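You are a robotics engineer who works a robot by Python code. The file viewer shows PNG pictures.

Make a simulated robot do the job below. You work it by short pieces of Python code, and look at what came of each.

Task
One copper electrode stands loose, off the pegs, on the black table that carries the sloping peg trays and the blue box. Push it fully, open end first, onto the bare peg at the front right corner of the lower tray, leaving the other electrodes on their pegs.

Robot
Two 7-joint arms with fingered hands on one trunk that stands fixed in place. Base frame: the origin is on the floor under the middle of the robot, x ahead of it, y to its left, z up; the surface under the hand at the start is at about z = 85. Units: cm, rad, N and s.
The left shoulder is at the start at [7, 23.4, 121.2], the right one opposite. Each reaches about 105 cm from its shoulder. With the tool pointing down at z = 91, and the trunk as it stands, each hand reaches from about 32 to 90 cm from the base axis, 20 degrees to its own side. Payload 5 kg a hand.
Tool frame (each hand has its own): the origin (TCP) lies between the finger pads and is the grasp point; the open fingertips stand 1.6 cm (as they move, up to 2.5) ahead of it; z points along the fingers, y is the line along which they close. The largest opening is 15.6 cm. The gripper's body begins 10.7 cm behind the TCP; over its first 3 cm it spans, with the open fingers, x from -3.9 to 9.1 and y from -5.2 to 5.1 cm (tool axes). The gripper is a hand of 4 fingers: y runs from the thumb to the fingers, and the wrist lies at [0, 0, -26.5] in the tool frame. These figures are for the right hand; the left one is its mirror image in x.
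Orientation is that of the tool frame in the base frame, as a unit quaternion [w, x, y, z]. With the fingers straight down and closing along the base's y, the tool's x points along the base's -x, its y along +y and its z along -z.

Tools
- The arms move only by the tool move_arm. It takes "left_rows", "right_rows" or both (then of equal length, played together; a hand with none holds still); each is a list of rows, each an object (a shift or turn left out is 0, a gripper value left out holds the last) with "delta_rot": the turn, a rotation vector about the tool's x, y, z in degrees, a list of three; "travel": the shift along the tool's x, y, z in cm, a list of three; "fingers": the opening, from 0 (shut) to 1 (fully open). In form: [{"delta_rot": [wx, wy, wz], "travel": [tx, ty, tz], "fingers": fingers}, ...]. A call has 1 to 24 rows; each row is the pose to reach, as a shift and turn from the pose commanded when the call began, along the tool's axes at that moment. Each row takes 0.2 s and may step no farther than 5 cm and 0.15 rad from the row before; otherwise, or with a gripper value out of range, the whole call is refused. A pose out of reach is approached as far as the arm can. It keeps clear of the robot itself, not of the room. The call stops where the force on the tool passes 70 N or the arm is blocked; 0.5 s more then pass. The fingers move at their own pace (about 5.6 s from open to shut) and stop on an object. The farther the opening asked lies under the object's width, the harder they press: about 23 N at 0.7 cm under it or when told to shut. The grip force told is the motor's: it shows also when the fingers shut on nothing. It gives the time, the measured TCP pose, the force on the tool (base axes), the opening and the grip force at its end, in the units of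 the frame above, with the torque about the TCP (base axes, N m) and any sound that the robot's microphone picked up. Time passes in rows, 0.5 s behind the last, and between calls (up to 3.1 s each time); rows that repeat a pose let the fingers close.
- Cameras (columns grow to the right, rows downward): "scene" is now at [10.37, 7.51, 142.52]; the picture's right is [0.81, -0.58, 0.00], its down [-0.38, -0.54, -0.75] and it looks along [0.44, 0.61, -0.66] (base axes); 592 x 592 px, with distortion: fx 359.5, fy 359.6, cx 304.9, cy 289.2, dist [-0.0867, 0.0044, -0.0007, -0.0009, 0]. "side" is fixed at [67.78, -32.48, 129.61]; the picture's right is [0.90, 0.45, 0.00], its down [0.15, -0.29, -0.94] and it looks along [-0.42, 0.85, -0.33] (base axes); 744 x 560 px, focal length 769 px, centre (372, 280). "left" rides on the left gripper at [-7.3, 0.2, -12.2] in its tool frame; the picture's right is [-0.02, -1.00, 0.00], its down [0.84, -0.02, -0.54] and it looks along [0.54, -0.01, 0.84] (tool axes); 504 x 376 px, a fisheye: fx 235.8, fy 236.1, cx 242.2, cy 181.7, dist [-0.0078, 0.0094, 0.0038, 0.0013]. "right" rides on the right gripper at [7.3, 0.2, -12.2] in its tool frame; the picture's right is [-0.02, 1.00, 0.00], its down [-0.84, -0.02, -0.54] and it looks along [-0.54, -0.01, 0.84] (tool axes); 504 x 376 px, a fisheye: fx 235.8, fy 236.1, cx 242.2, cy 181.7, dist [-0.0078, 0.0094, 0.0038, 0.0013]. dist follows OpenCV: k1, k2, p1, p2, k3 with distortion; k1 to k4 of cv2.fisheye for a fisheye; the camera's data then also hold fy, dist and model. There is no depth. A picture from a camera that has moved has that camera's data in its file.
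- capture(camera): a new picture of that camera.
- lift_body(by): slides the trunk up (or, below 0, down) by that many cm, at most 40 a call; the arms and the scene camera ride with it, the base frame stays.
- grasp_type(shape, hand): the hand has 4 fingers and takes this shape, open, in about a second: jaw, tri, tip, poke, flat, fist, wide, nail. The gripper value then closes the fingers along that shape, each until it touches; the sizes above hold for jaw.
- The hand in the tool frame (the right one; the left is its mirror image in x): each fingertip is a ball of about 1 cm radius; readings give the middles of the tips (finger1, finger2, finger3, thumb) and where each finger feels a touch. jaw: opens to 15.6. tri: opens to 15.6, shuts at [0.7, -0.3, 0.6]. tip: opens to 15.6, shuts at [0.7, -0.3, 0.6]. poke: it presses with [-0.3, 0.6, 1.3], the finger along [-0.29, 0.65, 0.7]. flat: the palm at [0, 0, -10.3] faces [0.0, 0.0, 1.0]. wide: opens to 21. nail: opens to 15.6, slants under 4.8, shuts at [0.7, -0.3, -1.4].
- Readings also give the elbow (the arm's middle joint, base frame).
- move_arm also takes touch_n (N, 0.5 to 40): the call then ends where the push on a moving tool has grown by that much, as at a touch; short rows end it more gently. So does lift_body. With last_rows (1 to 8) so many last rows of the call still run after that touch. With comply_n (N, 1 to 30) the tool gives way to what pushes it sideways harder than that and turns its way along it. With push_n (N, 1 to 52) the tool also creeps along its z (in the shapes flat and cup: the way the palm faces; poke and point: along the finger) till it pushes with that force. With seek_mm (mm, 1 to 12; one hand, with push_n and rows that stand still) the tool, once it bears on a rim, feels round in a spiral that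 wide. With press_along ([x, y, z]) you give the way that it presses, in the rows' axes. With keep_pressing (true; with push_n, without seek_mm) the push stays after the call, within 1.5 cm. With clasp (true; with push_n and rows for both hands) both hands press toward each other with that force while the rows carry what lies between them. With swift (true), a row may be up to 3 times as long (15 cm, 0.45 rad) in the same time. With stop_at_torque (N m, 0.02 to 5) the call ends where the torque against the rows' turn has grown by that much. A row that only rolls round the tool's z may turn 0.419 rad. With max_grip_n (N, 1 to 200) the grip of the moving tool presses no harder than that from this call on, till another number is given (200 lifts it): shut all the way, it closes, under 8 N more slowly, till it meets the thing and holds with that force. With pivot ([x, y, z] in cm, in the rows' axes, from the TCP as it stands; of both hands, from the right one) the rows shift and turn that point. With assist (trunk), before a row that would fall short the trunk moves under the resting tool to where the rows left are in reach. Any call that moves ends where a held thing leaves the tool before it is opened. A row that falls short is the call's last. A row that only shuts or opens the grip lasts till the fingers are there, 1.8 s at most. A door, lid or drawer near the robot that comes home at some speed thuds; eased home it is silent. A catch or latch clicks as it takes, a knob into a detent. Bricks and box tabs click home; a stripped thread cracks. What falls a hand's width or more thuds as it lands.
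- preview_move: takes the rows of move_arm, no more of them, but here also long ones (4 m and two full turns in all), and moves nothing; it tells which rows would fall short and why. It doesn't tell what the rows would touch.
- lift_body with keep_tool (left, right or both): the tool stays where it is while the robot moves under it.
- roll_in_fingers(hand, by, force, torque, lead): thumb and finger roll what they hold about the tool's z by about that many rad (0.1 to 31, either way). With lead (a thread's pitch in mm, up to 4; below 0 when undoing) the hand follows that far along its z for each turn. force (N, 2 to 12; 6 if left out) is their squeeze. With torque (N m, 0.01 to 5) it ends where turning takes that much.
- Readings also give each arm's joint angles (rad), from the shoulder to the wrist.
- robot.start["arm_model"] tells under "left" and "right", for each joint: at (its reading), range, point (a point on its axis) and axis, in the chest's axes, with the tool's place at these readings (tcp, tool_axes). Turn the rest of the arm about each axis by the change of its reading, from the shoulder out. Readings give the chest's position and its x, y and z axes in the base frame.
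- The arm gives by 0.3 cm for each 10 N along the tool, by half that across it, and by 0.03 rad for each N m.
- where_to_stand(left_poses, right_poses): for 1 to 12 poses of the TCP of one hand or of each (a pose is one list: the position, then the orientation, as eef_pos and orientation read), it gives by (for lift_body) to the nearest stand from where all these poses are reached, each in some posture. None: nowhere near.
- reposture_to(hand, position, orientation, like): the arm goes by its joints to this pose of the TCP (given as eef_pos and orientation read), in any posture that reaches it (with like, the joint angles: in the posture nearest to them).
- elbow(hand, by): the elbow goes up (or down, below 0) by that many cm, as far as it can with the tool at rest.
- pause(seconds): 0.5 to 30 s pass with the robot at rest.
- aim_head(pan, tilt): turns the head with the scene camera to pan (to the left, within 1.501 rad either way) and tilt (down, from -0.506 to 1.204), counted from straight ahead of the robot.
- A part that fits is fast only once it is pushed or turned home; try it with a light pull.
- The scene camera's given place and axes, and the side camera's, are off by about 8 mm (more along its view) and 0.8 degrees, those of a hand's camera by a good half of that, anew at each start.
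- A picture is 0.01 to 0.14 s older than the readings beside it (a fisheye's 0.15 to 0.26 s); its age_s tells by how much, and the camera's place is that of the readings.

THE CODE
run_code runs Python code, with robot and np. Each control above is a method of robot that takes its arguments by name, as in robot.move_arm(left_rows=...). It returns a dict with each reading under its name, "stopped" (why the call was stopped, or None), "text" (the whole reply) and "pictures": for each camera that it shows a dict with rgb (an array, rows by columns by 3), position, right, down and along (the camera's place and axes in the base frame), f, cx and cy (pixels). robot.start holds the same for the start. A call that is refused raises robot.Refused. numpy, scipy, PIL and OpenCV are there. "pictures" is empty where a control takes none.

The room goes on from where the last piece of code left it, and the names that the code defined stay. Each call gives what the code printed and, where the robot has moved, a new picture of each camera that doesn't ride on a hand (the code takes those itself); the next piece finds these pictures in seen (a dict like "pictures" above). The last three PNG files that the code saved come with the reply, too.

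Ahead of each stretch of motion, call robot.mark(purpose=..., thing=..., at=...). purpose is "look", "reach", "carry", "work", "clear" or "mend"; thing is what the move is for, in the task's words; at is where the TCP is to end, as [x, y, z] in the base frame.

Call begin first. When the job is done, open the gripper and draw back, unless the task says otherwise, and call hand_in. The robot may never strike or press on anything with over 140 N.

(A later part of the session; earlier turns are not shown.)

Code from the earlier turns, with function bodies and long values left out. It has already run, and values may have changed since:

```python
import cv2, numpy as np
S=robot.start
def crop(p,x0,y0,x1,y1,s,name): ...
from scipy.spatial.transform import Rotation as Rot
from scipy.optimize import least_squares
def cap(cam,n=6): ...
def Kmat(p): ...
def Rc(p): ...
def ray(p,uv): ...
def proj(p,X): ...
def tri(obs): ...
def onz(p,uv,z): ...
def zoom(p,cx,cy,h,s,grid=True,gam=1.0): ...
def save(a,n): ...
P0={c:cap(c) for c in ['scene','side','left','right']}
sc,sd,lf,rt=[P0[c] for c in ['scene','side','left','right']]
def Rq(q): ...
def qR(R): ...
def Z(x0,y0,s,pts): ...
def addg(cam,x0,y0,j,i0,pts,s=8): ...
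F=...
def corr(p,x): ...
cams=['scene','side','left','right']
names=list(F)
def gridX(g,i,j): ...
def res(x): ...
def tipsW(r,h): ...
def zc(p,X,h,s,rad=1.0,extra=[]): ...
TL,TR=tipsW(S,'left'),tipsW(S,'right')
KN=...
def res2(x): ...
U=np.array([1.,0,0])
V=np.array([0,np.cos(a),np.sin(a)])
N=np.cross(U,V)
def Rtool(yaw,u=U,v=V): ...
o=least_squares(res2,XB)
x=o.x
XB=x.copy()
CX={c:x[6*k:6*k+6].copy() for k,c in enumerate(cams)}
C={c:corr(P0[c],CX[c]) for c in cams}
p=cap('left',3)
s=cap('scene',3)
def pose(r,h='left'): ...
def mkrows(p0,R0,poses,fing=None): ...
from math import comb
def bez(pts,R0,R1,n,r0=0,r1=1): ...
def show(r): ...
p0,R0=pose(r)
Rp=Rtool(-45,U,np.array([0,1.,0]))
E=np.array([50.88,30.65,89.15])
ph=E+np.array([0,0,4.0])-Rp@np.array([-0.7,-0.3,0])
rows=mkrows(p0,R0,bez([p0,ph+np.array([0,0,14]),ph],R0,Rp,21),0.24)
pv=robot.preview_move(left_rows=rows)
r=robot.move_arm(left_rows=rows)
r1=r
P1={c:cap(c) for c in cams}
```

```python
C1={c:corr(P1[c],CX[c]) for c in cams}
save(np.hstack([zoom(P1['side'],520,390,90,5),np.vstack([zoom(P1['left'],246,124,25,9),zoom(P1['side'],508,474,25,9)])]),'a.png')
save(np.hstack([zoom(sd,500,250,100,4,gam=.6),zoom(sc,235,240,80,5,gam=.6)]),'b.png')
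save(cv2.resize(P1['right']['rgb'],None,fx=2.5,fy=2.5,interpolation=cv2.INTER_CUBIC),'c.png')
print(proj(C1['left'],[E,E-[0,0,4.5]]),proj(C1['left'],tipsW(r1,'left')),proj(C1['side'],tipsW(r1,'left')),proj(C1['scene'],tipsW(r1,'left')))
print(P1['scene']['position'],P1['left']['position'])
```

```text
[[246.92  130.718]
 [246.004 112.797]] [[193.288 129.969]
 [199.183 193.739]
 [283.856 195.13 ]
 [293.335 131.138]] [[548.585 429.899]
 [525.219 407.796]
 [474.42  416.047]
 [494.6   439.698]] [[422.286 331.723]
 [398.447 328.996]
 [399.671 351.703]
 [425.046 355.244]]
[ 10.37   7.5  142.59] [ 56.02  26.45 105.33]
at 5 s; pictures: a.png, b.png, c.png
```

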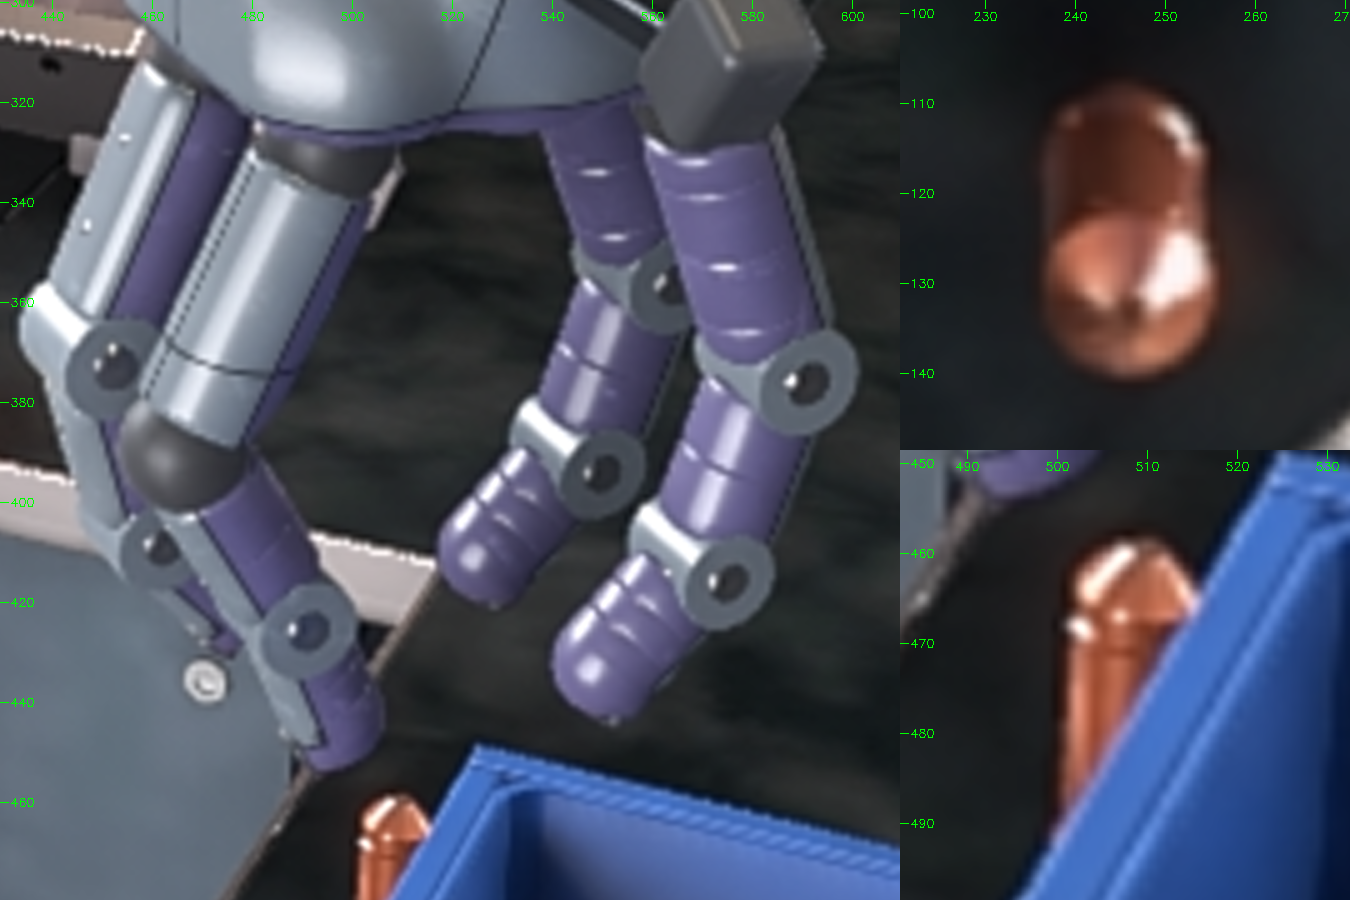

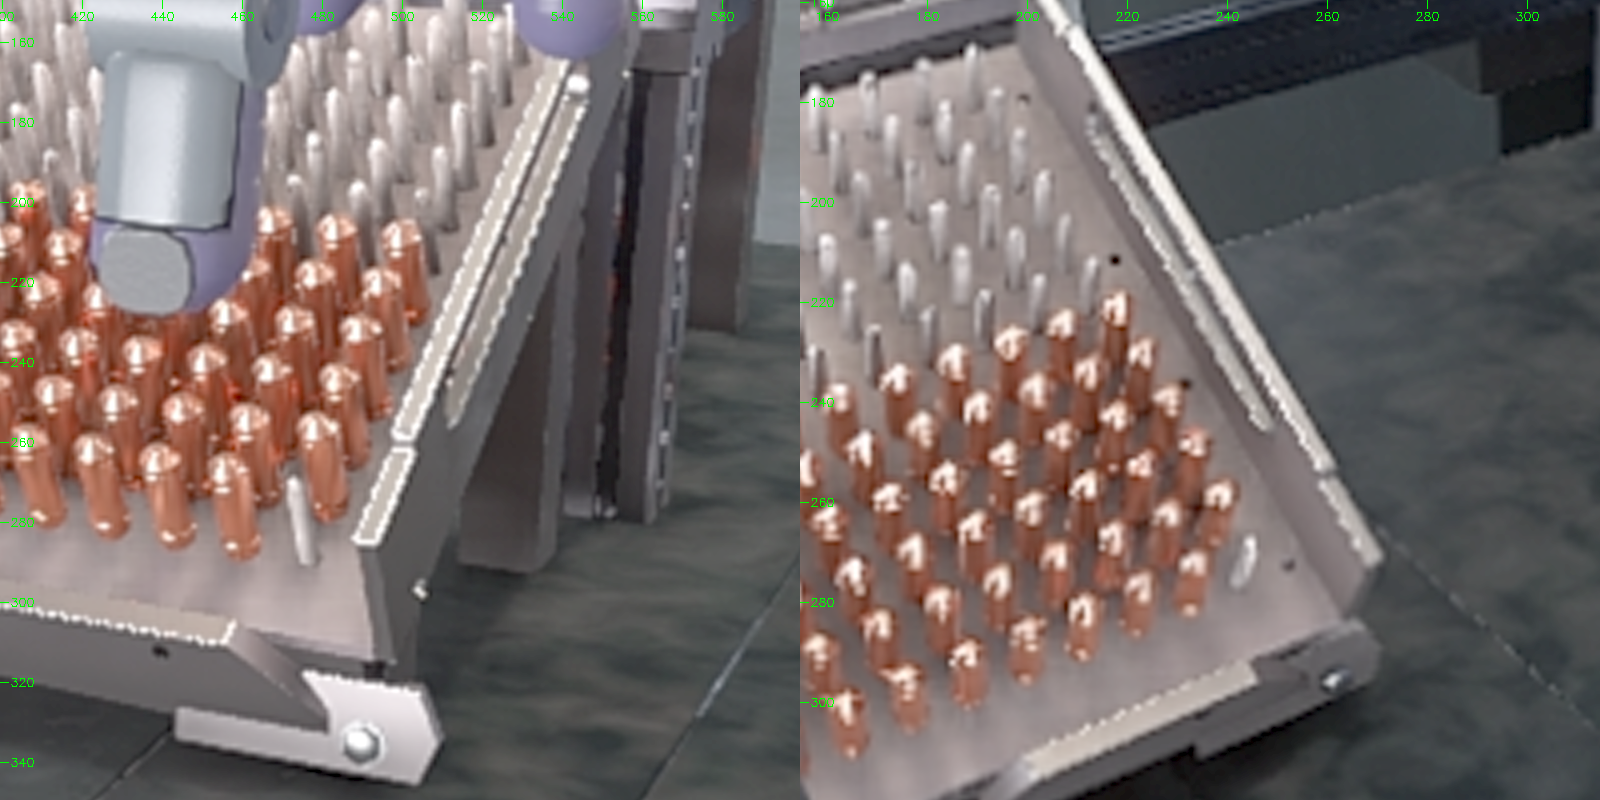

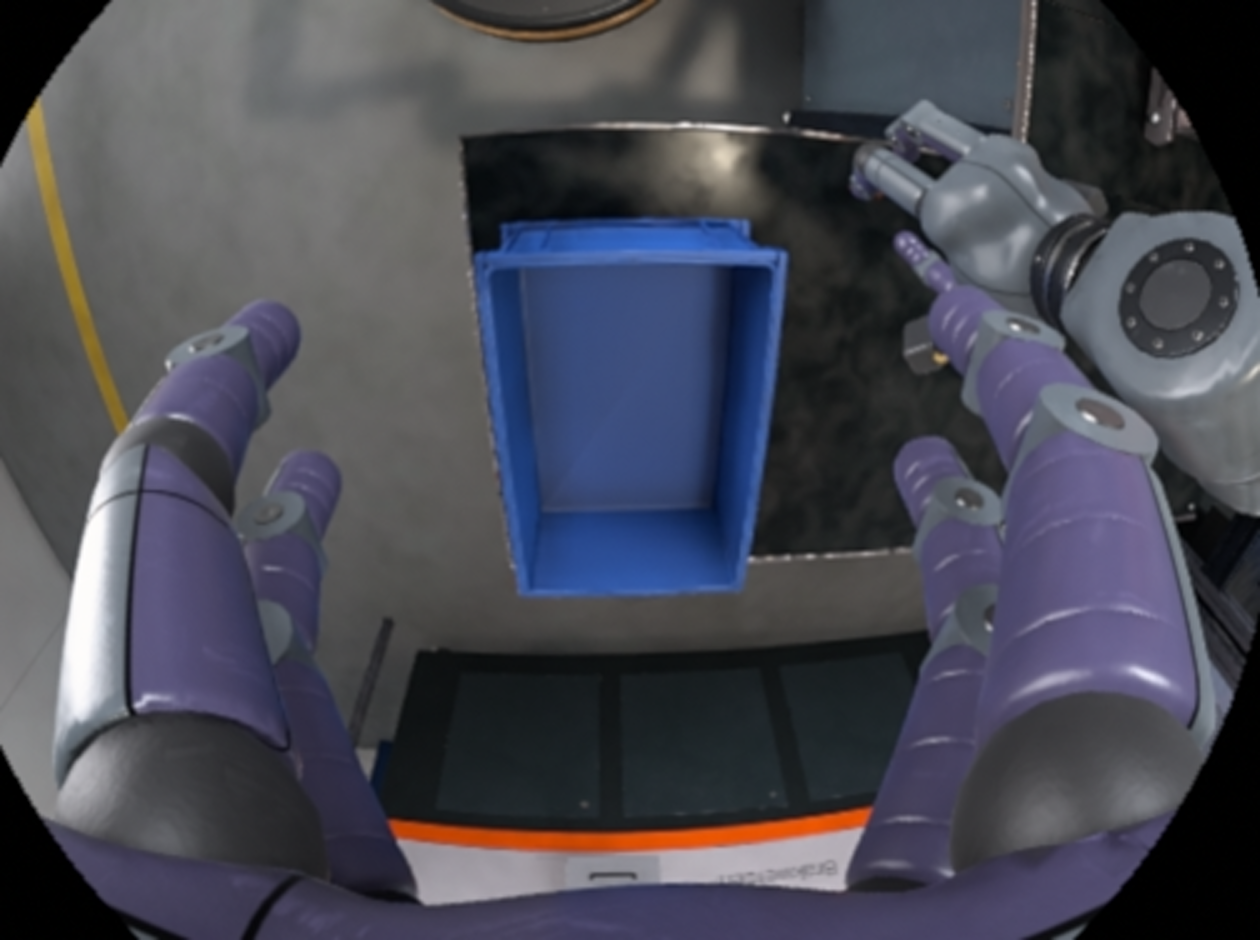

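```python
p1,R1=pose(r1)
def T(X,p=p1,R=R1): return (np.array(X)-p)@R
for n,a_,b_ in [('f1 dip',(575,415.7),(145.7,126.9)),('f1 pip',(591,376),(80.3,164.7)),('th dip',(491,425.5),(324,133.3)),('f2 dip',(549.3,394),(157.7,200)),('f3 dip',(461.7,409),(318,203)),('f3 pip',(452.3,372.7),(359,250.5))]:
    X,e=tri([(C1['side'],a_),(C1['left'],b_)])
    d=ray(C1['side'],a_)@R1; c=T(C1['side']['position']); xx=-3.35 if n[:2] in('f1','th') else 1.05
    print(n,T(X),e,c+d*(xx-c[0])/d[0])
TR_=np.array([U,V,N]).T; PB=np.array([34.88,66.6,92.1])
def Tr(X): return (np.array(X)-PB)@TR_
for n,ob in [('wall in',[('side',(488,285)),('scene',(267.7,272.2)),('left',(209.6,143.8))]),('wall out',[('side',(493.8,285.3)),('scene',(270.8,270.3)),('left',(209.3,140.4))]),
 ('step',[('side',(500,258.5)),('scene',(259.8,252.5)),('left',(188,148))]),('lip',[('side',(455.7,310)),('scene',(245.5,295.5)),('left',(207.5,154.5))]),('lip2',[('side',(457.8,304.8)),('scene',(244,291.7))]),
 ('foot',[('side',(492.3,314)),('scene',(263,283.3))]),('nb base',[('side',(460,285.5)),('scene',(232.3,280))]),
 ('ptip',list(F['ptip'].items())),('pbase',list(F['pbase'].items()))]:
    X,e=tri([(C[c],uv) for c,uv in ob]); print(n,Tr(X),e)
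print('grid',Tr(XB[24:27]))
# electrode profile from the side camera
for uv in [(509,458.7),(509,466.8),(501.3,466),(515.6,466),(500.6,475),(499.8,485)]:
    d=ray(C['side'],uv);c=C['side']['position'];h=(E-c)*[1,1,0];h/=np.linalg.norm(h)
    X=c+d*((E-c)@h)/(d@h);print(uv,(X-E)@np.cross(h,[0,0,1]),X[2])
print('head dia',19.2/236*np.linalg.norm(E-[0,0,.7]-C1['left']['position']),'base dia',18/236*np.linalg.norm(E-[0,0,3.8]-C1['left']['position']))
print(onz(C1['left'],(246,133),89.15),onz(C1['left'],(246,131),88.5),onz(C1['left'],(245.5,116.6),85.3))
```

```text
f1 dip [-2.964  4.955 -0.92 ] [array([0.072, 0.002]), array([0.163, 0.041])] [-3.35   4.672 -1.178]
f1 pip [-3.017  6.266 -4.901] [array([ 0.876, -0.583]), array([ 2.336, -0.339])] [-3.35   5.933 -5.051]
th dip [-3.012 -3.811 -1.538] [array([-0.548, -0.393]), array([-0.734, -0.966])] [-3.35  -3.94  -1.709]
f2 dip [ 1.906  5.182 -0.661] [array([0.338, 0.089]), array([0.48 , 0.286])] [ 1.05   4.583 -1.202]
f3 dip [ 1.599 -4.539 -0.926] [array([-0.673, -0.841]), array([-0.724, -1.477])] [ 1.05  -4.736 -1.161]
f3 pip [ 1.45  -5.705 -4.961] [array([-0.287, -0.653]), array([-0.331, -1.256])] [ 1.05  -5.864 -5.108]
wall in [ 3.463 -3.532  5.601] [array([ 0.155, -0.263]), array([0.297, 0.348]), array([-0.258,  0.265])]
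wall out [ 4.242 -3.462  5.688] [array([ 0.08, -0.48]), array([0.301, 0.454]), array([-0.293,  0.148])]
step [3.857 0.96  6.188] [array([ 0.507, -0.516]), array([0.095, 0.53 ]), array([-0.113,  0.238])]
lip [-1.469 -4.808  0.546] [array([-0.08,  0.11]), array([0.976, 0.375]), array([-0.69 ,  0.784])]
lip2 [-1.504 -3.741  0.489] [array([ 0.14 , -0.193]), array([-0.028,  0.163])]
foot [ 3.477 -3.593 -0.243] [array([ 0.691, -0.864]), array([-0.089,  0.686])]
nb base [-2.457 -0.166  0.341] [array([-0.06,  0.04]), array([-0.005, -0.037])]
ptip [0.005 0.022 4.192] [array([-0.142,  0.069]), array([0.5  , 0.065]), array([0.149, 0.206])]
pbase [ 0.044 -0.099  0.03 ] [array([-0.044,  0.292]), array([ 0.264, -0.358])]
grid [0.008 0.039 4.036]
(509, 458.7) -0.07965116793479533 89.24636508956416
(509, 466.8) -0.026190697656913942 88.35561353815976
(501.3, 466) -0.7558773997938439 88.3468474413622
(515.6, 466) 0.5867509737943548 88.52672833990422
(500.6, 475) -0.7653517754415669 87.33785529438423
(499.8, 485) -0.778097113676215 86.20555991378055
head dia 1.4282431028615543 base dia 1.5630923805129446
[50.8   30.819 89.15 ] [50.725 30.878 88.5  ] [50.808 30.794 85.3  ]
at 5 s; pictures: none, as the robot has not moved
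```

```python
def finger_pts(yt,thumb):
    # chain in (|y|,z), tip first; returns sample points and radii
    d=2.8-yt
    if thumb: ch=[(yt,.62),(3.94-.8*d,-1.71+.1*d),(5.9-.5*d,-5.1+.25*d),(3.3,-10.5)]
    else: ch=[(yt,.62),(4.67-.84*d,-1.18+.18*d),(5.93-.5*d,-5.05+.25*d),(3.3,-10.5)]
    rad=[1.0,1.05,1.15,1.3]; P=[];Rr=[]
    for k in range(3):
        for t in np.linspace(0,1,7)[:-1]:
            P.append(np.array(ch[k])*(1-t)+np.array(ch[k+1])*t);Rr.append(rad[k]*(1-t)+rad[k+1]*t+(0.2 if (t==0 and k>0) else 0))
    return np.array(P),np.array(Rr)
def hand_pts(yA,yB):
    P=[];Rr=[]
    for xx,sg,yt,th in [(-2.2,1,yA,0),(2.2,1,yB,0),(2.2,-1,yB,0),(-2.2,-1,yA,1)]:
        p,rr=finger_pts(yt,th);P.append(np.c_[np.full(len(p),xx),sg*p[:,0],p[:,1]]);Rr.append(rr)
    P.append(np.array([[-7.6,0,-12.6]]));Rr.append([2.3])
    return np.vstack(P),np.concatenate(Rr)
EG=np.array([(-2.52*i,2.5*j) for i in range(8) for j in range(8) if (i,j)!=(0,0)])
def sdbox(P,lo,hi):
    q=np.maximum(np.array(lo)-P,P-np.array(hi));return np.linalg.norm(np.maximum(q,0),axis=1)+np.minimum(q.max(1),0)
def clear(P,Rr):
    w=np.minimum(sdbox(P,[3.46,-3.55,-3],[4.25,30,5.65]),sdbox(P,[3.46,.85,-3],[4.25,30,6.2]))
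    rr=np.linalg.norm(P[:,None,:2]-EG[None],axis=2).min(1); z=P[:,2]
    a=np.array([.69,3.9]);b=np.array([.15,4.55]);q=np.c_[rr,z];t=np.clip((q-a)@(b-a)/((b-a)@(b-a)),0,1)
    e=np.where(z<3.9,rr-.69,np.linalg.norm(q-(a+t[:,None]*(b-a)),axis=1))
    return (w-Rr).min(),(e-Rr).min(),(z-.5-Rr).min()
def Rloc(yaw,tilt): return Rtool(yaw,np.array([1.,0,0]),np.array([0,1.,0]))@Rot.from_euler('y',tilt,degrees=True).as_matrix()
def test(pair,yaw,tilt,h,ys=(1.68,2.0),yo=(1.0,)):
    R=Rloc(yaw,tilt);c=np.array([-2.2 if pair=='A' else 2.2,0,.62]);out=[]
    for y1,y2 in [(ys[0],yo[0]),(ys[-1],ys[-1])]:
        P,Rr=hand_pts(*((y1,y2) if pair=='A' else (y2,y1)))
        out.append(clear((P-c)@R.T+[0,0,h],Rr))
    return np.min(out,0)
for pair in 'AB':
    print(pair,'lowest pinch height with .15 clearance; tilt cols',list(range(-45,46,15)))
    for yaw in range(-180,180,10):
        row=[]
        for tilt in range(-45,46,15):
            h=9.
            while h>3.0 and test(pair,yaw,tilt,h-.1).min()>.15: h-=.1
            row.append(h)
        if min(row)<5.2: print(yaw,np.round(row,1))
```

```text
A lowest pinch height with .15 clearance; tilt cols [-45, -30, -15, 0, 15, 30, 45]
-150 [9.  9.  8.5 7.4 6.3 5.2 5.1]
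-140 [9.  9.  8.5 7.4 6.3 5.2 4.7]
30 [8.5 7.8 6.8 5.7 5.1 5.1 5.4]
40 [8.4 7.4 6.2 5.  4.9 5.1 5.5]
50 [8.  6.6 5.2 4.9 5.  5.3 5.7]
60 [6.9 5.  5.  5.  5.2 5.5 5.8]
120 [9.  9.  8.  6.8 5.7 5.1 5.1]
130 [9.  9.  8.  6.8 5.7 4.6 4.7]
140 [9.  9.  8.  6.8 5.7 4.6 4.8]
150 [9.  9.  8.  6.8 5.7 5.1 5.1]
B lowest pinch height with .15 clearance; tilt cols [-45, -30, -15, 0, 15, 30, 45]
-150 [5.9 5.5 5.1 5.7 6.8 7.8 8.5]
-140 [6.  5.6 5.4 5.1 6.2 7.3 8.2]
-40 [4.7 4.6 5.7 6.8 8.  9.  9. ]
-30 [5.1 5.1 5.7 6.8 8.  9.  9. ]
30 [5.1 5.2 6.3 7.4 8.5 9.  9. ]
40 [5.1 5.2 6.3 7.4 8.5 9.  9. ]
at 5 s; pictures: none, as the robot has not moved
```

```python
T1=tipsW(r1,'left')
save(np.vstack([np.hstack([zc(C1['left'],X,20,9,.92) for X in T1]),np.hstack([zc(C1['side'],X,20,9,.92) for X in T1]),np.hstack([zc(C1['scene'],X,12,15,.92) for X in T1])]),'a.png')
for P_,r_ in [(P0,S),(P1,r1)]:
    p,R=pose(r_);print(T(P_['left']['position'],p,R),(Rc(P_['left']).T@R).ravel())
```

```text
[ -7.34    0.136 -12.17 ] [-0.025 -1.     0.001  0.839 -0.021 -0.544  0.543 -0.012  0.839]
[ -7.344   0.332 -12.118] [-0.022 -1.    -0.002  0.838 -0.018 -0.545  0.545 -0.013  0.839]
at 5 s; pictures: a.png
```

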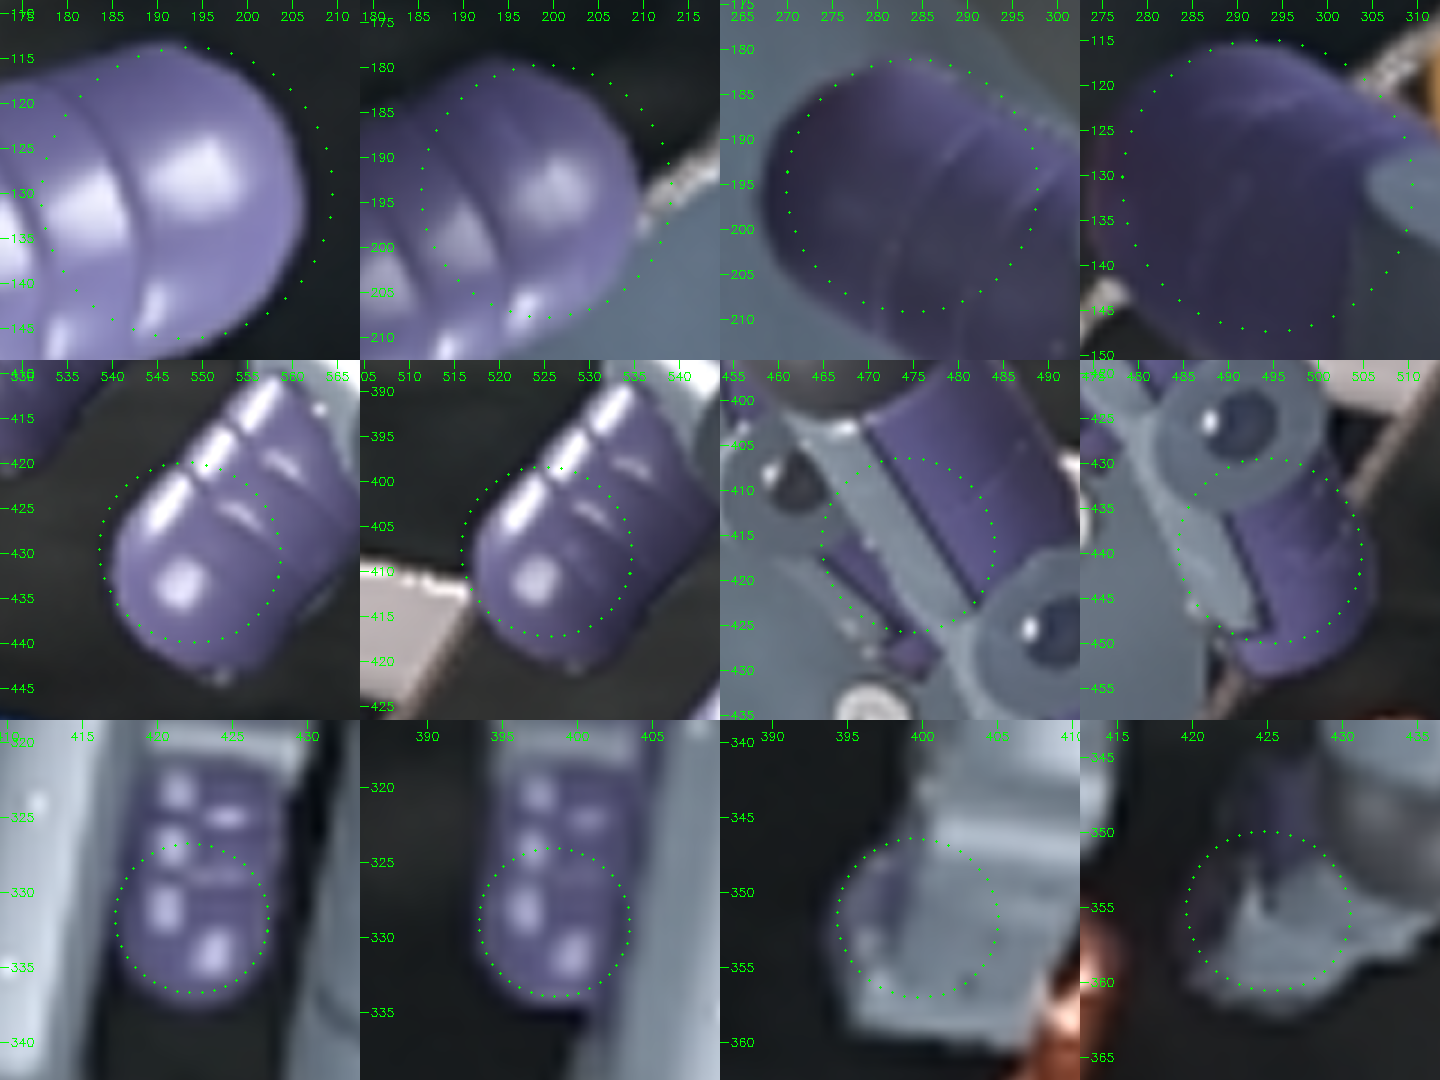

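```python
CT=np.array([-7.33,0.21,-12.16])
M_=np.array([[-0.0235,-1,-0.0005],[0.8385,-0.0195,-0.5445],[0.544,-0.0125,0.839]]).T
u_,_,v_=np.linalg.svd(M_); RCT=u_@v_
def toolpose(pl):
    R=Rc(pl)@RCT.T; u_,_,v_=np.linalg.svd(R);R=u_@v_
    return pl['position']-R@CT,R
def W(pl,X):
    p,R=toolpose(pl); return p+np.array(X)@R.T
print(toolpose(P0['left'])[0],toolpose(P1['left'])[0])
t0=W(P0['left'],[[-2.2,8.78,.58],[2.2,8.76,.58],[2.2,-8.78,.6],[-2.2,-8.78,.58]])
t1=W(P1['left'],[[-2.18,2.82,.62],[2.23,2.81,.62],[2.22,-2.8,.6],[-2.19,-2.82,.6]])
KN2=[(P0,'scene',t0[0],(315,114),.8),(P0,'scene',t0[1],(294,117.5),.8),(P0,'scene',t0[2],(363,145.7),.6),(P0,'scene',t0[3],(384.3,139.7),.6),
(P0,'side',t0[0],(621.5,62),1),(P0,'side',t0[3],(589.3,72.3),1)]+[(P0,c,X,uv,s*1.3) for c,X,uv,s in KN[6:10]+KN[14:]]+[(P0,'left',t0[k],KN[10+k][2],1.5) for k in range(4)]
KN2+=[(P1,'left',t1[k],uv,.8) for k,uv in enumerate([(190.3,130),(195.9,193.5),(281.2,195),(290.4,131.2)])]
KN2+=[(P1,'side',t1[0],(550,432.3),.8),(P1,'side',t1[1],(526.6,410.3),.8),(P1,'side',t1[3],(496,443),1),(P1,'scene',t1[0],(422.3,332.3),.6),(P1,'scene',t1[1],(398.4,329.7),.6)]
EX=[(P1,'left','etip',(246,133),.7),(P1,'left','ebase',(245.4,114.5),1.0)]
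def res3(x):
    cx={c:x[6*k:6*k+6] for k,c in enumerate(cams)};X=x[31:].reshape(-1,3)
    return np.r_[res(x),np.ravel([(proj(corr(P[c],cx[c]),XX)-uv)/s for P,c,XX,uv,s in KN2]),
      np.ravel([(proj(corr(P[c],cx[c]),X[names.index(n)])-uv)/s for P,c,n,uv,s in EX]),(X[0]-X[1])[:2]/.02,
      (proj(corr(P1['left'],cx['left']),X[0]-[0,0,.6])-(246,131.2))/.4]
o=least_squares(res3,XB); x=o.x; XB=x.copy(); print(o.cost,len(o.fun),o.fun[342:])
CX={c:x[6*k:6*k+6].copy() for k,c in enumerate(cams)}
for c in cams: print(c,CX[c][:3],np.degrees(CX[c][3:]))
C={c:corr(P0[c],CX[c]) for c in cams};C1={c:corr(P1[c],CX[c]) for c in cams}
print('grid',x[24:27],np.degrees(x[27:29]),x[29:31])
sdv=np.sqrt(np.diag(np.linalg.inv(o.jac.T@o.jac)))
for n,Xn,s in zip(names,x[31:].reshape(-1,3),sdv[31:].reshape(-1,3)): print(n,Xn,s)
E=x[31:34]; print('in tool',T(E,*toolpose(P1['left'])),toolpose(P1['left'])[1])
```

```text
[ 49.85   54.716 124.494] [50.633 31.505 93.203]
41.941381281418664 404 [-1.155 -0.145  0.118  0.419 -0.327 -0.176 -0.099  0.425  0.458  0.258  1.421  0.547 -1.46   0.2   -0.143 -0.076 -0.214  0.004 -0.07   0.253 -1.009
  0.617 -0.593 -0.115  0.287 -0.417 -0.33   0.196  0.476  0.883  0.51   0.175  0.252 -0.649  0.353  0.174 -0.561 -0.139  0.392  0.114  0.806  0.033
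 -0.368  0.281  0.458  0.234  0.217 -0.187 -0.231 -0.694  0.414 -0.256  0.496 -0.483  0.081  1.029 -0.136  0.536 -0.276  0.224 -0.176 -1.319]
scene [-0.481  0.142  1.171] [0.517 0.049 0.088]
side [-0.05  -0.406  0.927] [-0.244 -0.002 -0.071]
left [0.274 0.201 0.664] [-0.153 -0.308  0.198]
right [-0.196  0.567  0.795] [-0.051  0.074  0.224]
grid [35.018 64.487 95.842] [-0.194 30.21 ] [2.505 2.475]
etip [50.824 30.707 89.43 ] [0.033 0.039 0.072]
ebase [50.83  30.702 84.999] [0.036 0.042 0.115]
ptip [34.994 64.388 95.965] [0.081 0.116 0.098]
pbase [35.041 66.343 92.309] [0.093 0.192 0.122]
Lc [47.059 48.286 84.854] [0.063 0.095 0.089]
Rc [46.935 -2.105 84.839] [0.103 0.091 0.119]
b1 [54.521 21.046 97.033] [0.044 0.063 0.067]
b2 [85.771 21.307 96.065] [0.731 0.204 0.54 ]
b3 [54.477  0.91  96.64 ] [0.099 0.135 0.23 ]
bolt [38.062 64.    86.707] [0.092 0.193 0.132]
w1 [38.831 60.609 95.467] [0.074 0.104 0.091]
in tool [-0.717 -0.417  3.771] [[-0.706  0.708 -0.005]
 [ 0.708  0.706  0.001]
 [ 0.004 -0.003 -1.   ]]
at 5 s; pictures: none, as the robot has not moved
```

```python
tg=np.array([1.47,-0.42,4.41]);I3=np.eye(3);O=np.zeros(3)
robot.mark(purpose='reach',thing='loose copper electrode',at=[float(v) for v in W(P1['left'],tg)])
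rows=mkrows(O,I3,bez([O,tg*[1,1,.3],tg],I3,I3,7),0.17)
r=robot.move_arm(left_rows=rows); show(r); r2=r
P2={c:cap(c) for c in cams[:3]}; C2={c:corr(P2[c],CX[c]) for c in P2}
print(toolpose(P2['left']),T(E,*toolpose(P2['left'])))
T2=W(P2['left'],r['left_fingertips'])
ex=[(T2[0],.92),(T2[3],.92),(E,.1),(E-[0,0,4.45],.1)]
save(np.hstack([zc(C2['left'],E-[0,0,1.25],60,7,.68,ex),zc(C2['scene'],E-[0,0,1.25],30,14,.68,ex)]),'a.png')
```

```text
time: 7.0
left_eef_pos: [49.18, 32.2, 88.65]
left_orientation: [-0.003, 0.383, 0.924, 0.0]
left_ft_force: [-0.4, 0.1, 0.6]
left_moment: [0.0, -0.02, 0.0]
left_opening: 2.55
left_gripper_force: 0.1
left_shape: tip
left_fingertips: [[-2.23, 2.27, 0.56], [2.14, 2.31, 0.65], [2.21, -2.17, 0.54], [-2.22, -2.25, 0.6]]
left_joint angles: [-0.536, 2.051, 0.215, 1.981, -1.306, 1.091, -1.833]
left_elbow: [18.27, 54.27, 134.08]
left joints allow a turn about the tool's z of: [1.222, -5.061]
trunk travel left (down, up): [-59.8, 34.2]
chest position: [0.04, 0.1, 121.18]
stopped None
(array([49.111, 32.275, 88.653]), array([[-0.708,  0.707, -0.005],
       [ 0.707,  0.708,  0.003],
       [ 0.006, -0.002, -1.   ]])) [-2.316  0.1   -0.791]
at 7 s; pictures: scene, side, a.png
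```

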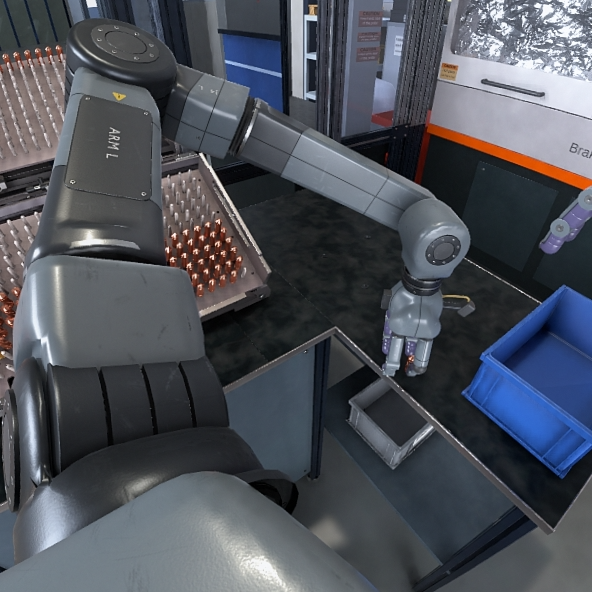

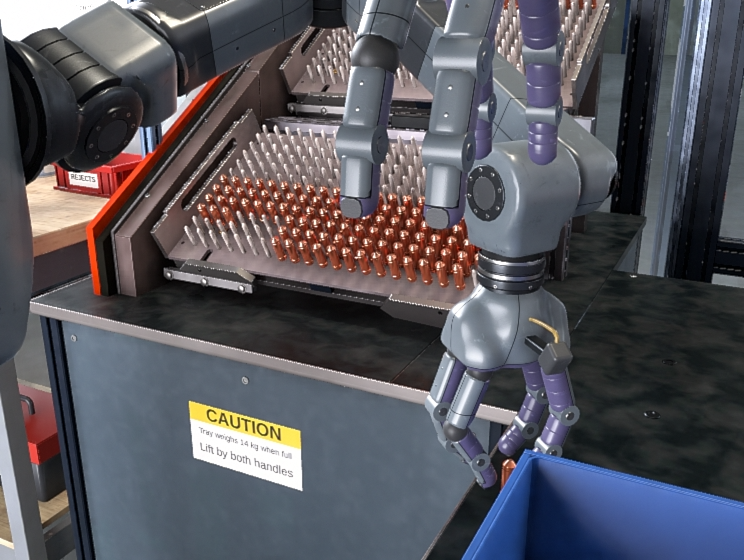

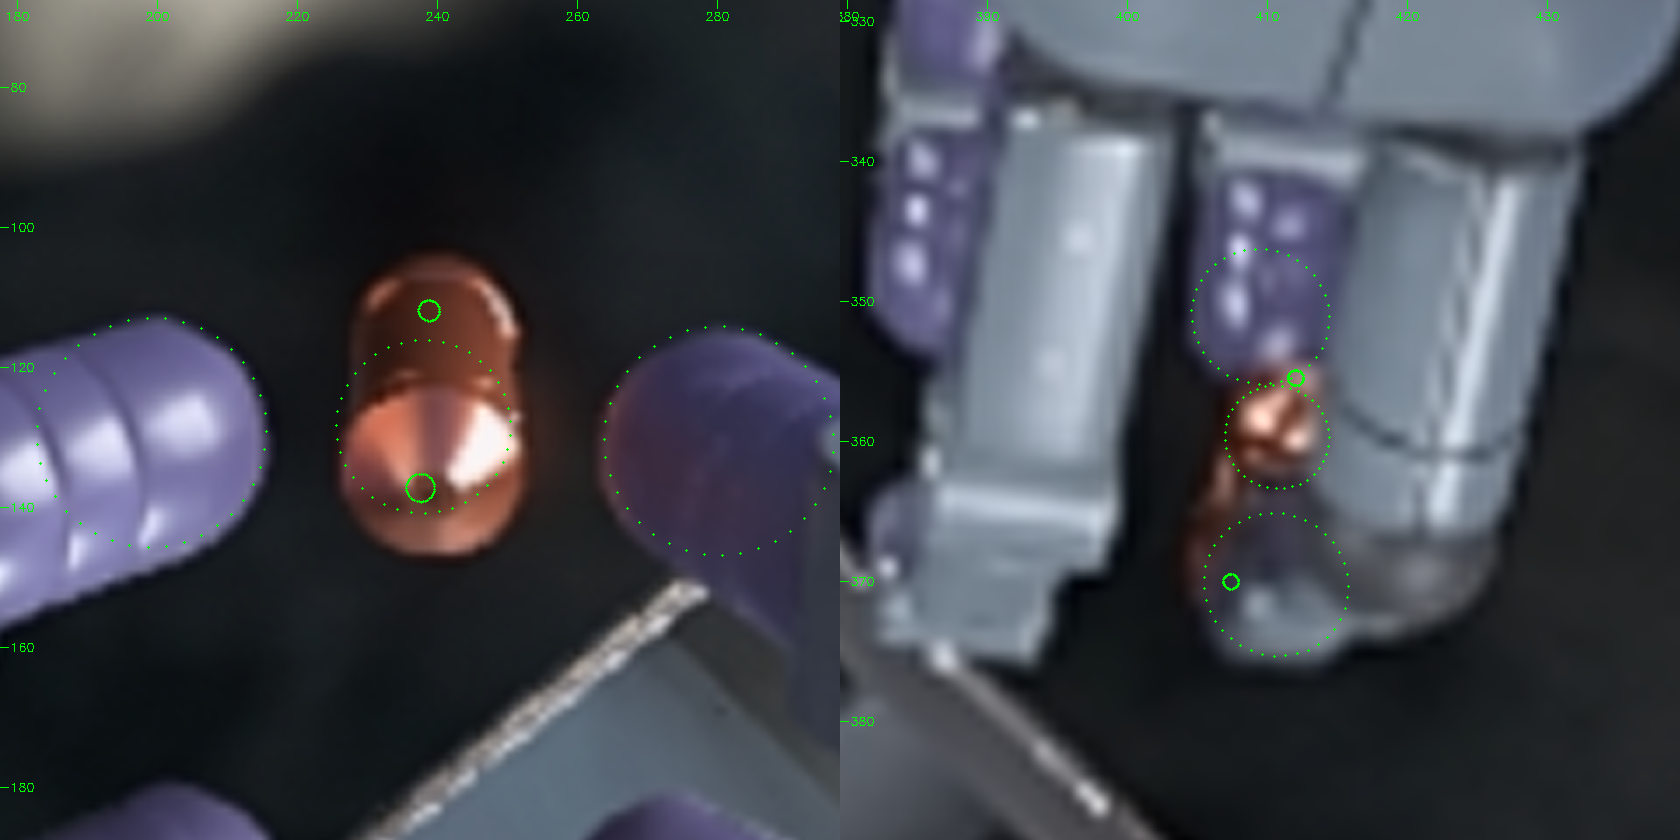

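```python
rows=[{'travel':[-0.04,0,-0.08],'fingers':0.0}]*2
r=robot.move_arm(left_rows=rows,max_grip_n=12); show(r); r3=r
P3={c:cap(c) for c in cams[:3]}; C3={c:corr(P3[c],CX[c]) for c in P3}
T3=W(P3['left'],r['left_fingertips'])
ex=[(T3[0],.92),(T3[3],.92),(E,.1),(E-[0,0,4.45],.1)]
save(np.hstack([zc(C3['left'],E-[0,0,1.25],60,7,.68,ex),zc(C3['scene'],E-[0,0,1.25],30,14,.68,ex)]),'a.png')
```

```text
time: 8.6
left_eef_pos: [49.23, 32.1, 88.81]
left_orientation: [-0.002, 0.383, 0.924, -0.001]
left_ft_force: [0.0, 0.9, 0.3]
left_moment: [0.01, 0.02, -0.02]
left_opening: 0.43
left_gripper_force: 12.5
left_shape: tip
left_fingertips: [[-2.24, 1.45, 0.67], [2.18, 0.73, 0.54], [2.21, -0.7, 0.54], [-2.21, -1.34, 0.61]]
left_touch: [[-2.16, 0.67, 0.74], -, -, [-2.29, -0.69, 0.62]]
left_joint angles: [-0.532, 2.049, 0.213, 1.981, -1.306, 1.093, -1.833]
left_elbow: [18.37, 53.99, 134.25]
left joints allow a turn about the tool's z of: [1.222, -5.061]
trunk travel left (down, up): [-59.8, 34.2]
chest position: [0.03, 0.12, 121.18]
stopped None
at 9 s; pictures: scene, side, a.png
```

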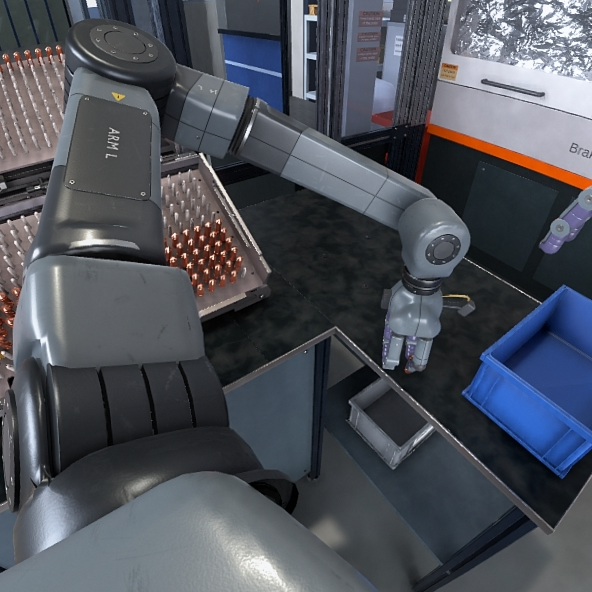

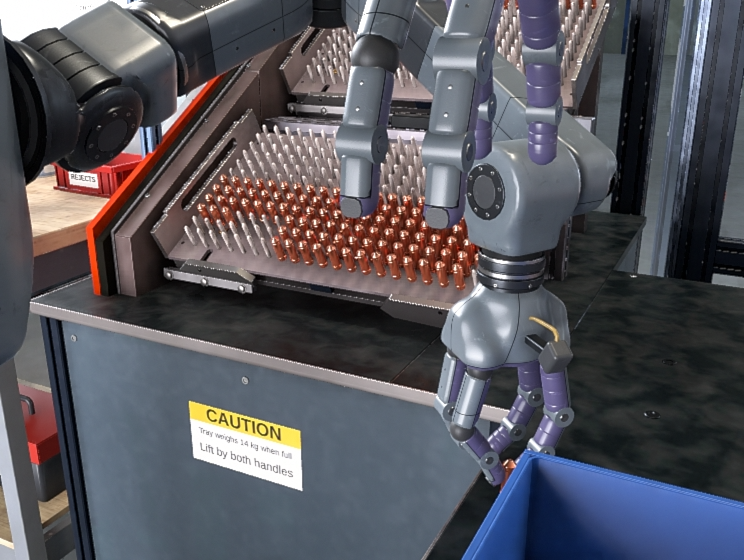

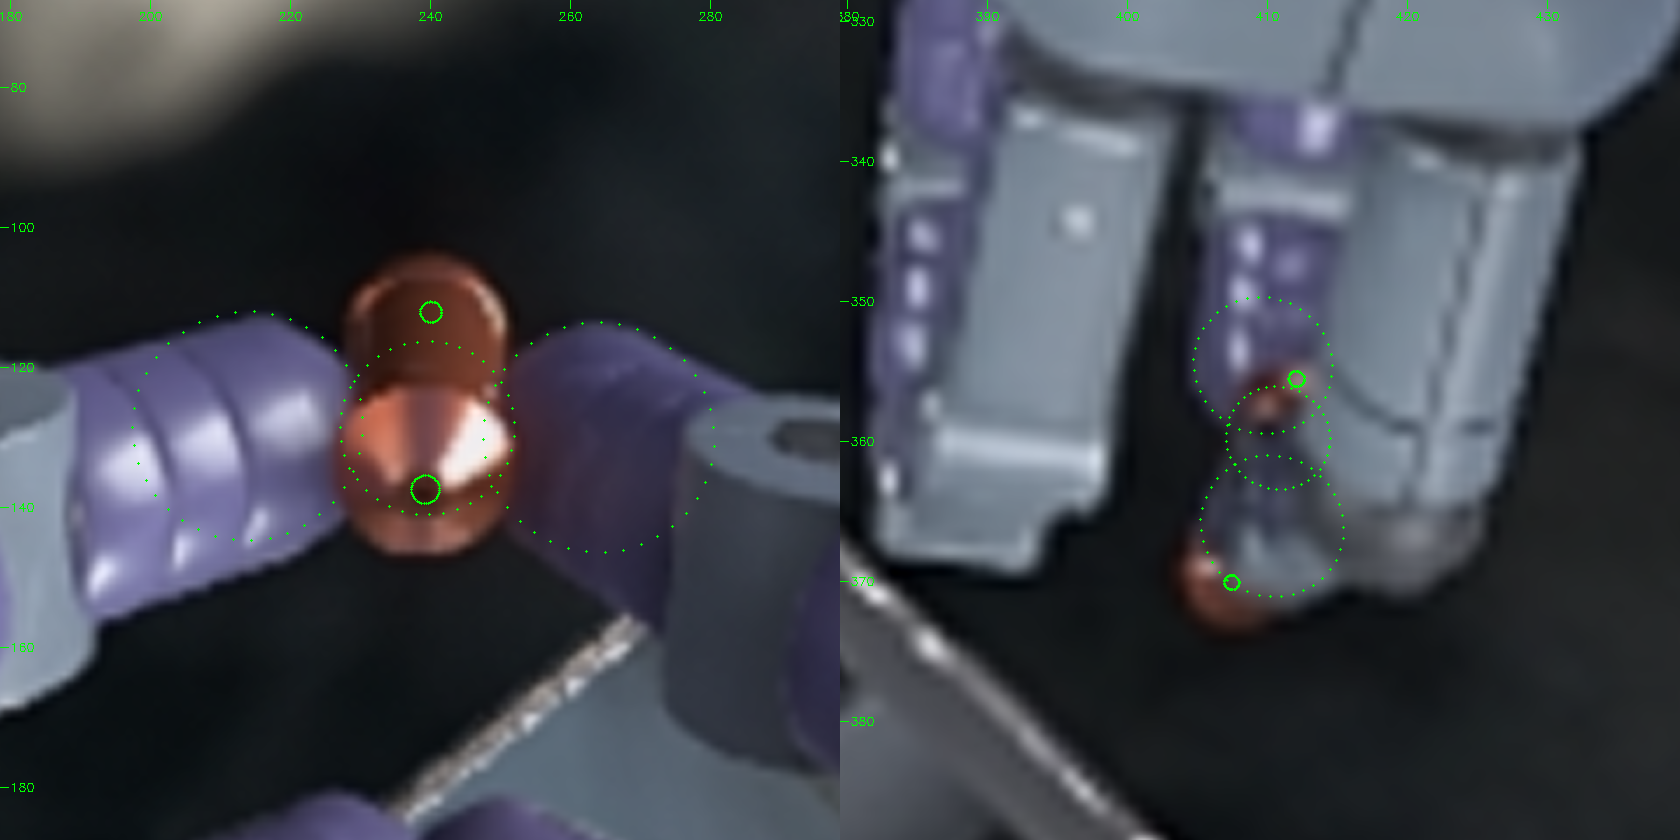

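```python
for yaw in range(40,95,5):
    print(yaw,[np.round(test('A',yaw,0,h,ys=(1.45,2.05),yo=(.75,))[:2],2) for h in (5.6,5.2,4.9,4.6,4.3)])
PT=XB[37:40].copy(); PB=PT-4.2*N
EB=np.array([-2.22,0.04,3.85])
Rh=Rtool(55); phv=PT+2.8*N-Rh@EB
p0,R0=toolpose(P3['left']); p0=(p0+pose(r)[0])/2; R0=Rp
path=bez([p0,p0+[0,0,17],phv+9*N+[3,-3,0],phv],R0,Rh,24,.12,1)
pp,RR=p0,R0
for p,R in path:
    P,Rr=hand_pts(1.45,.75);P=np.vstack([P,EB]);Rr=np.r_[Rr,.8]
    print(p,round(np.linalg.norm(p-pp),2),round(Rot.from_matrix(RR.T@R).magnitude(),3),np.round(clear(Tr(p+P@R.T),Rr)[:2],1));pp,RR=p,R
rows=mkrows(p0,R0,path)
print(robot.preview_move(left_rows=rows)['text'])
```

```text
40 [array([0.98, 0.56]), array([0.83, 0.26]), array([0.73, 0.06]), array([ 0.53, -0.16]), array([ 0.34, -0.36])]
45 [array([0.83, 0.66]), array([0.67, 0.37]), array([0.56, 0.12]), array([ 0.38, -0.1 ]), array([ 0.17, -0.34])]
50 [array([0.69, 0.68]), array([0.53, 0.39]), array([0.41, 0.14]), array([ 0.25, -0.07]), array([ 0.03, -0.3 ])]
55 [array([0.57, 0.67]), array([0.4 , 0.41]), array([0.28, 0.22]), array([0.13, 0.02]), array([-0.09, -0.19])]
60 [array([0.47, 0.53]), array([0.29, 0.27]), array([0.16, 0.08]), array([ 0.01, -0.11]), array([-0.18, -0.3 ])]
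65 [array([0.38, 0.41]), array([0.2 , 0.14]), array([ 0.06, -0.05]), array([-0.09, -0.24]), array([-0.25, -0.44])]
70 [array([0.31, 0.3 ]), array([0.12, 0.01]), array([-0.02, -0.19]), array([-0.18, -0.38]), array([-0.3 , -0.57])]
75 [array([0.26, 0.21]), array([ 0.07, -0.11]), array([-0.09, -0.31]), array([-0.24, -0.5 ]), array([-0.37, -0.69])]
80 [array([0.22, 0.15]), array([ 0.03, -0.2 ]), array([-0.14, -0.42]), array([-0.29, -0.61]), array([-0.42, -0.8 ])]
85 [array([0.2 , 0.11]), array([ 0.  , -0.26]), array([-0.16, -0.5 ]), array([-0.31, -0.69]), array([-0.45, -0.91])]
90 [array([0.19, 0.1 ]), array([-0.  , -0.28]), array([-0.17, -0.53]), array([-0.32, -0.72]), array([-0.46, -0.98])]
[49.2   32.218 88.974] 0.26 0.0 [24.9 31.1]
[49.186 32.24  89.704] 0.73 0.0 [24.8 31.1]
[49.133 32.324 90.83 ] 1.13 0.0 [24.7 30.9]
[49.005 32.529 92.263] 1.45 0.014 [24.5 30.7]
[48.762 32.917 93.907] 1.71 0.036 [24.  30.2]
[48.373 33.541 95.664] 1.91 0.056 [23.5 29.5]
[47.813 34.443 97.441] 2.07 0.073 [22.7 28.6]
[47.072 35.642 99.152] 2.22 0.087 [21.8 27.5]
[ 46.156  37.135 100.722] 2.35 0.1 [20.5 26. ]
[ 45.082  38.898 102.091] 2.48 0.11 [19.2 24.3]
[ 43.884  40.883 103.213] 2.58 0.118 [17.8 22.5]
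[ 42.602  43.03  104.058] 2.64 0.124 [16.4 20.5]
[ 41.285  45.264 104.614] 2.65 0.127 [15.1 18.6]
[ 39.984  47.508 104.884] 2.61 0.128 [12.8 16.7]
[ 38.745  49.683 104.887] 2.5 0.127 [10.5 14.9]
[ 37.61   51.722 104.653] 2.35 0.123 [ 8.4 13. ]
[ 36.611  53.567 104.227] 2.14 0.117 [ 6.6 10.6]
[ 35.768  55.178 103.662] 1.9 0.109 [5.2 8.5]
[ 35.088  56.529 103.018] 1.64 0.098 [4.2 6.7]
[ 34.567  57.613 102.359] 1.37 0.086 [3.5 5.2]
[ 34.191  58.436 101.749] 1.09 0.071 [3.  4.1]
[ 33.941  59.012 101.251] 0.8 0.053 [2.8 3.2]
[ 33.8    59.354 100.921] 0.5 0.034 [2.8 2.8]
[ 33.753  59.468 100.804] 0.17 0.012 [2.9 2.6]
every row is in reach
left fingertips at the last pose, as now bent (base frame): [[33.9, 62.0, 101.7], [31.9, 58.4, 99.9], [33.1, 57.8, 99.5], [36.1, 60.6, 101.0]]
at 9 s; pictures: scene, side
```

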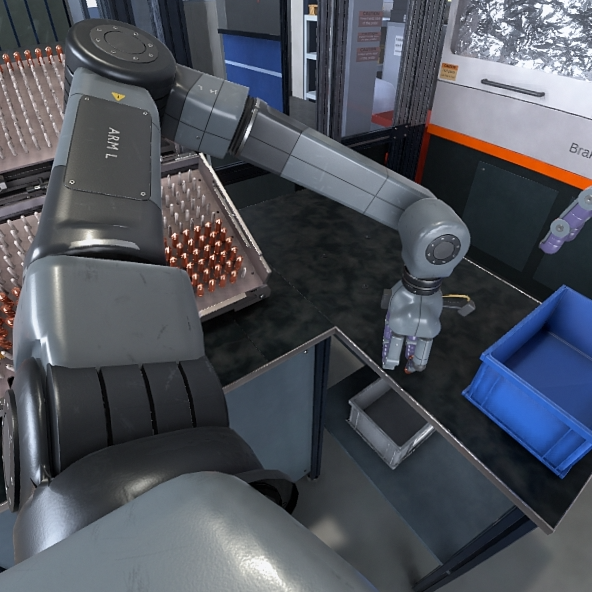

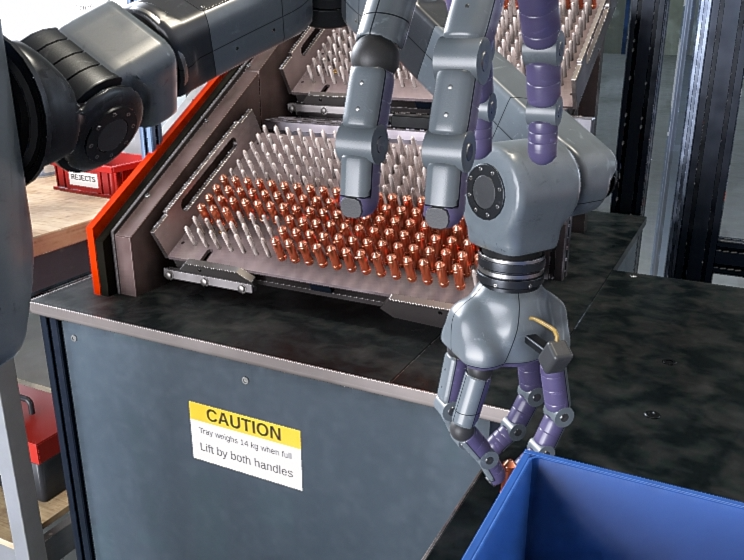

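```python
robot.mark(purpose='carry',thing='copper electrode to the bare corner peg',at=[float(v) for v in phv])
r=robot.move_arm(left_rows=rows); show(r); r4=r
P4={c:cap(c) for c in cams[:3]}; C4={c:corr(P4[c],CX[c]) for c in P4}
print(phv,toolpose(P4['left']),Rh)
ex=[(W(P4['left'],EB),.1),(W(P4['left'],EB-[0,0,4.45]),.1),(PB,.1)]
save(cv2.resize(P4['left']['rgb'],None,fx=2.5,fy=2.5,interpolation=cv2.INTER_CUBIC),'a.png')
save(np.hstack([zc(C4['left'],PT,40,7,.1,ex),zc(C4['scene'],PT,28,10,.1,ex),zc(C4['side'],PT,56,5,.1,ex)]),'b.png')
```

```text
time: 13.8
left_eef_pos: [33.74, 59.54, 101.07]
left_orientation: [0.118, -0.446, 0.856, 0.232]
left_ft_force: [0.1, 0.2, -1.4]
left_moment: [-0.04, -0.01, 0.01]
left_opening: 0.43
left_gripper_force: 12.2
left_shape: tip
left_fingertips: [[-2.23, 1.46, 0.55], [2.18, 0.73, 0.54], [2.21, -0.7, 0.54], [-2.21, -1.34, 0.61]]
left_touch: [[-2.25, 0.64, 0.75], -, -, [-2.33, -0.75, 0.54]]
left_joint angles: [0.663, 2.33, -0.838, 2.225, -1.656, 1.295, -0.398]
left_elbow: [-5.22, 50.44, 140.24]
left joints allow a turn about the tool's z of: [2.618, -3.316]
trunk travel left (down, up): [-59.8, 34.2]
chest position: [0.04, 0.15, 121.2]
stopped None
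[ 33.753  59.468 100.804] (array([ 33.915,  59.61 , 101.036]), array([[-0.574, -0.819, -0.004],
       [-0.708,  0.494,  0.504],
       [-0.411,  0.292, -0.863]])) [[-0.574 -0.819 -0.   ]
 [-0.709  0.497  0.5  ]
 [-0.41   0.287 -0.866]]
at 14 s; pictures: scene, side, a.png, b.png
```

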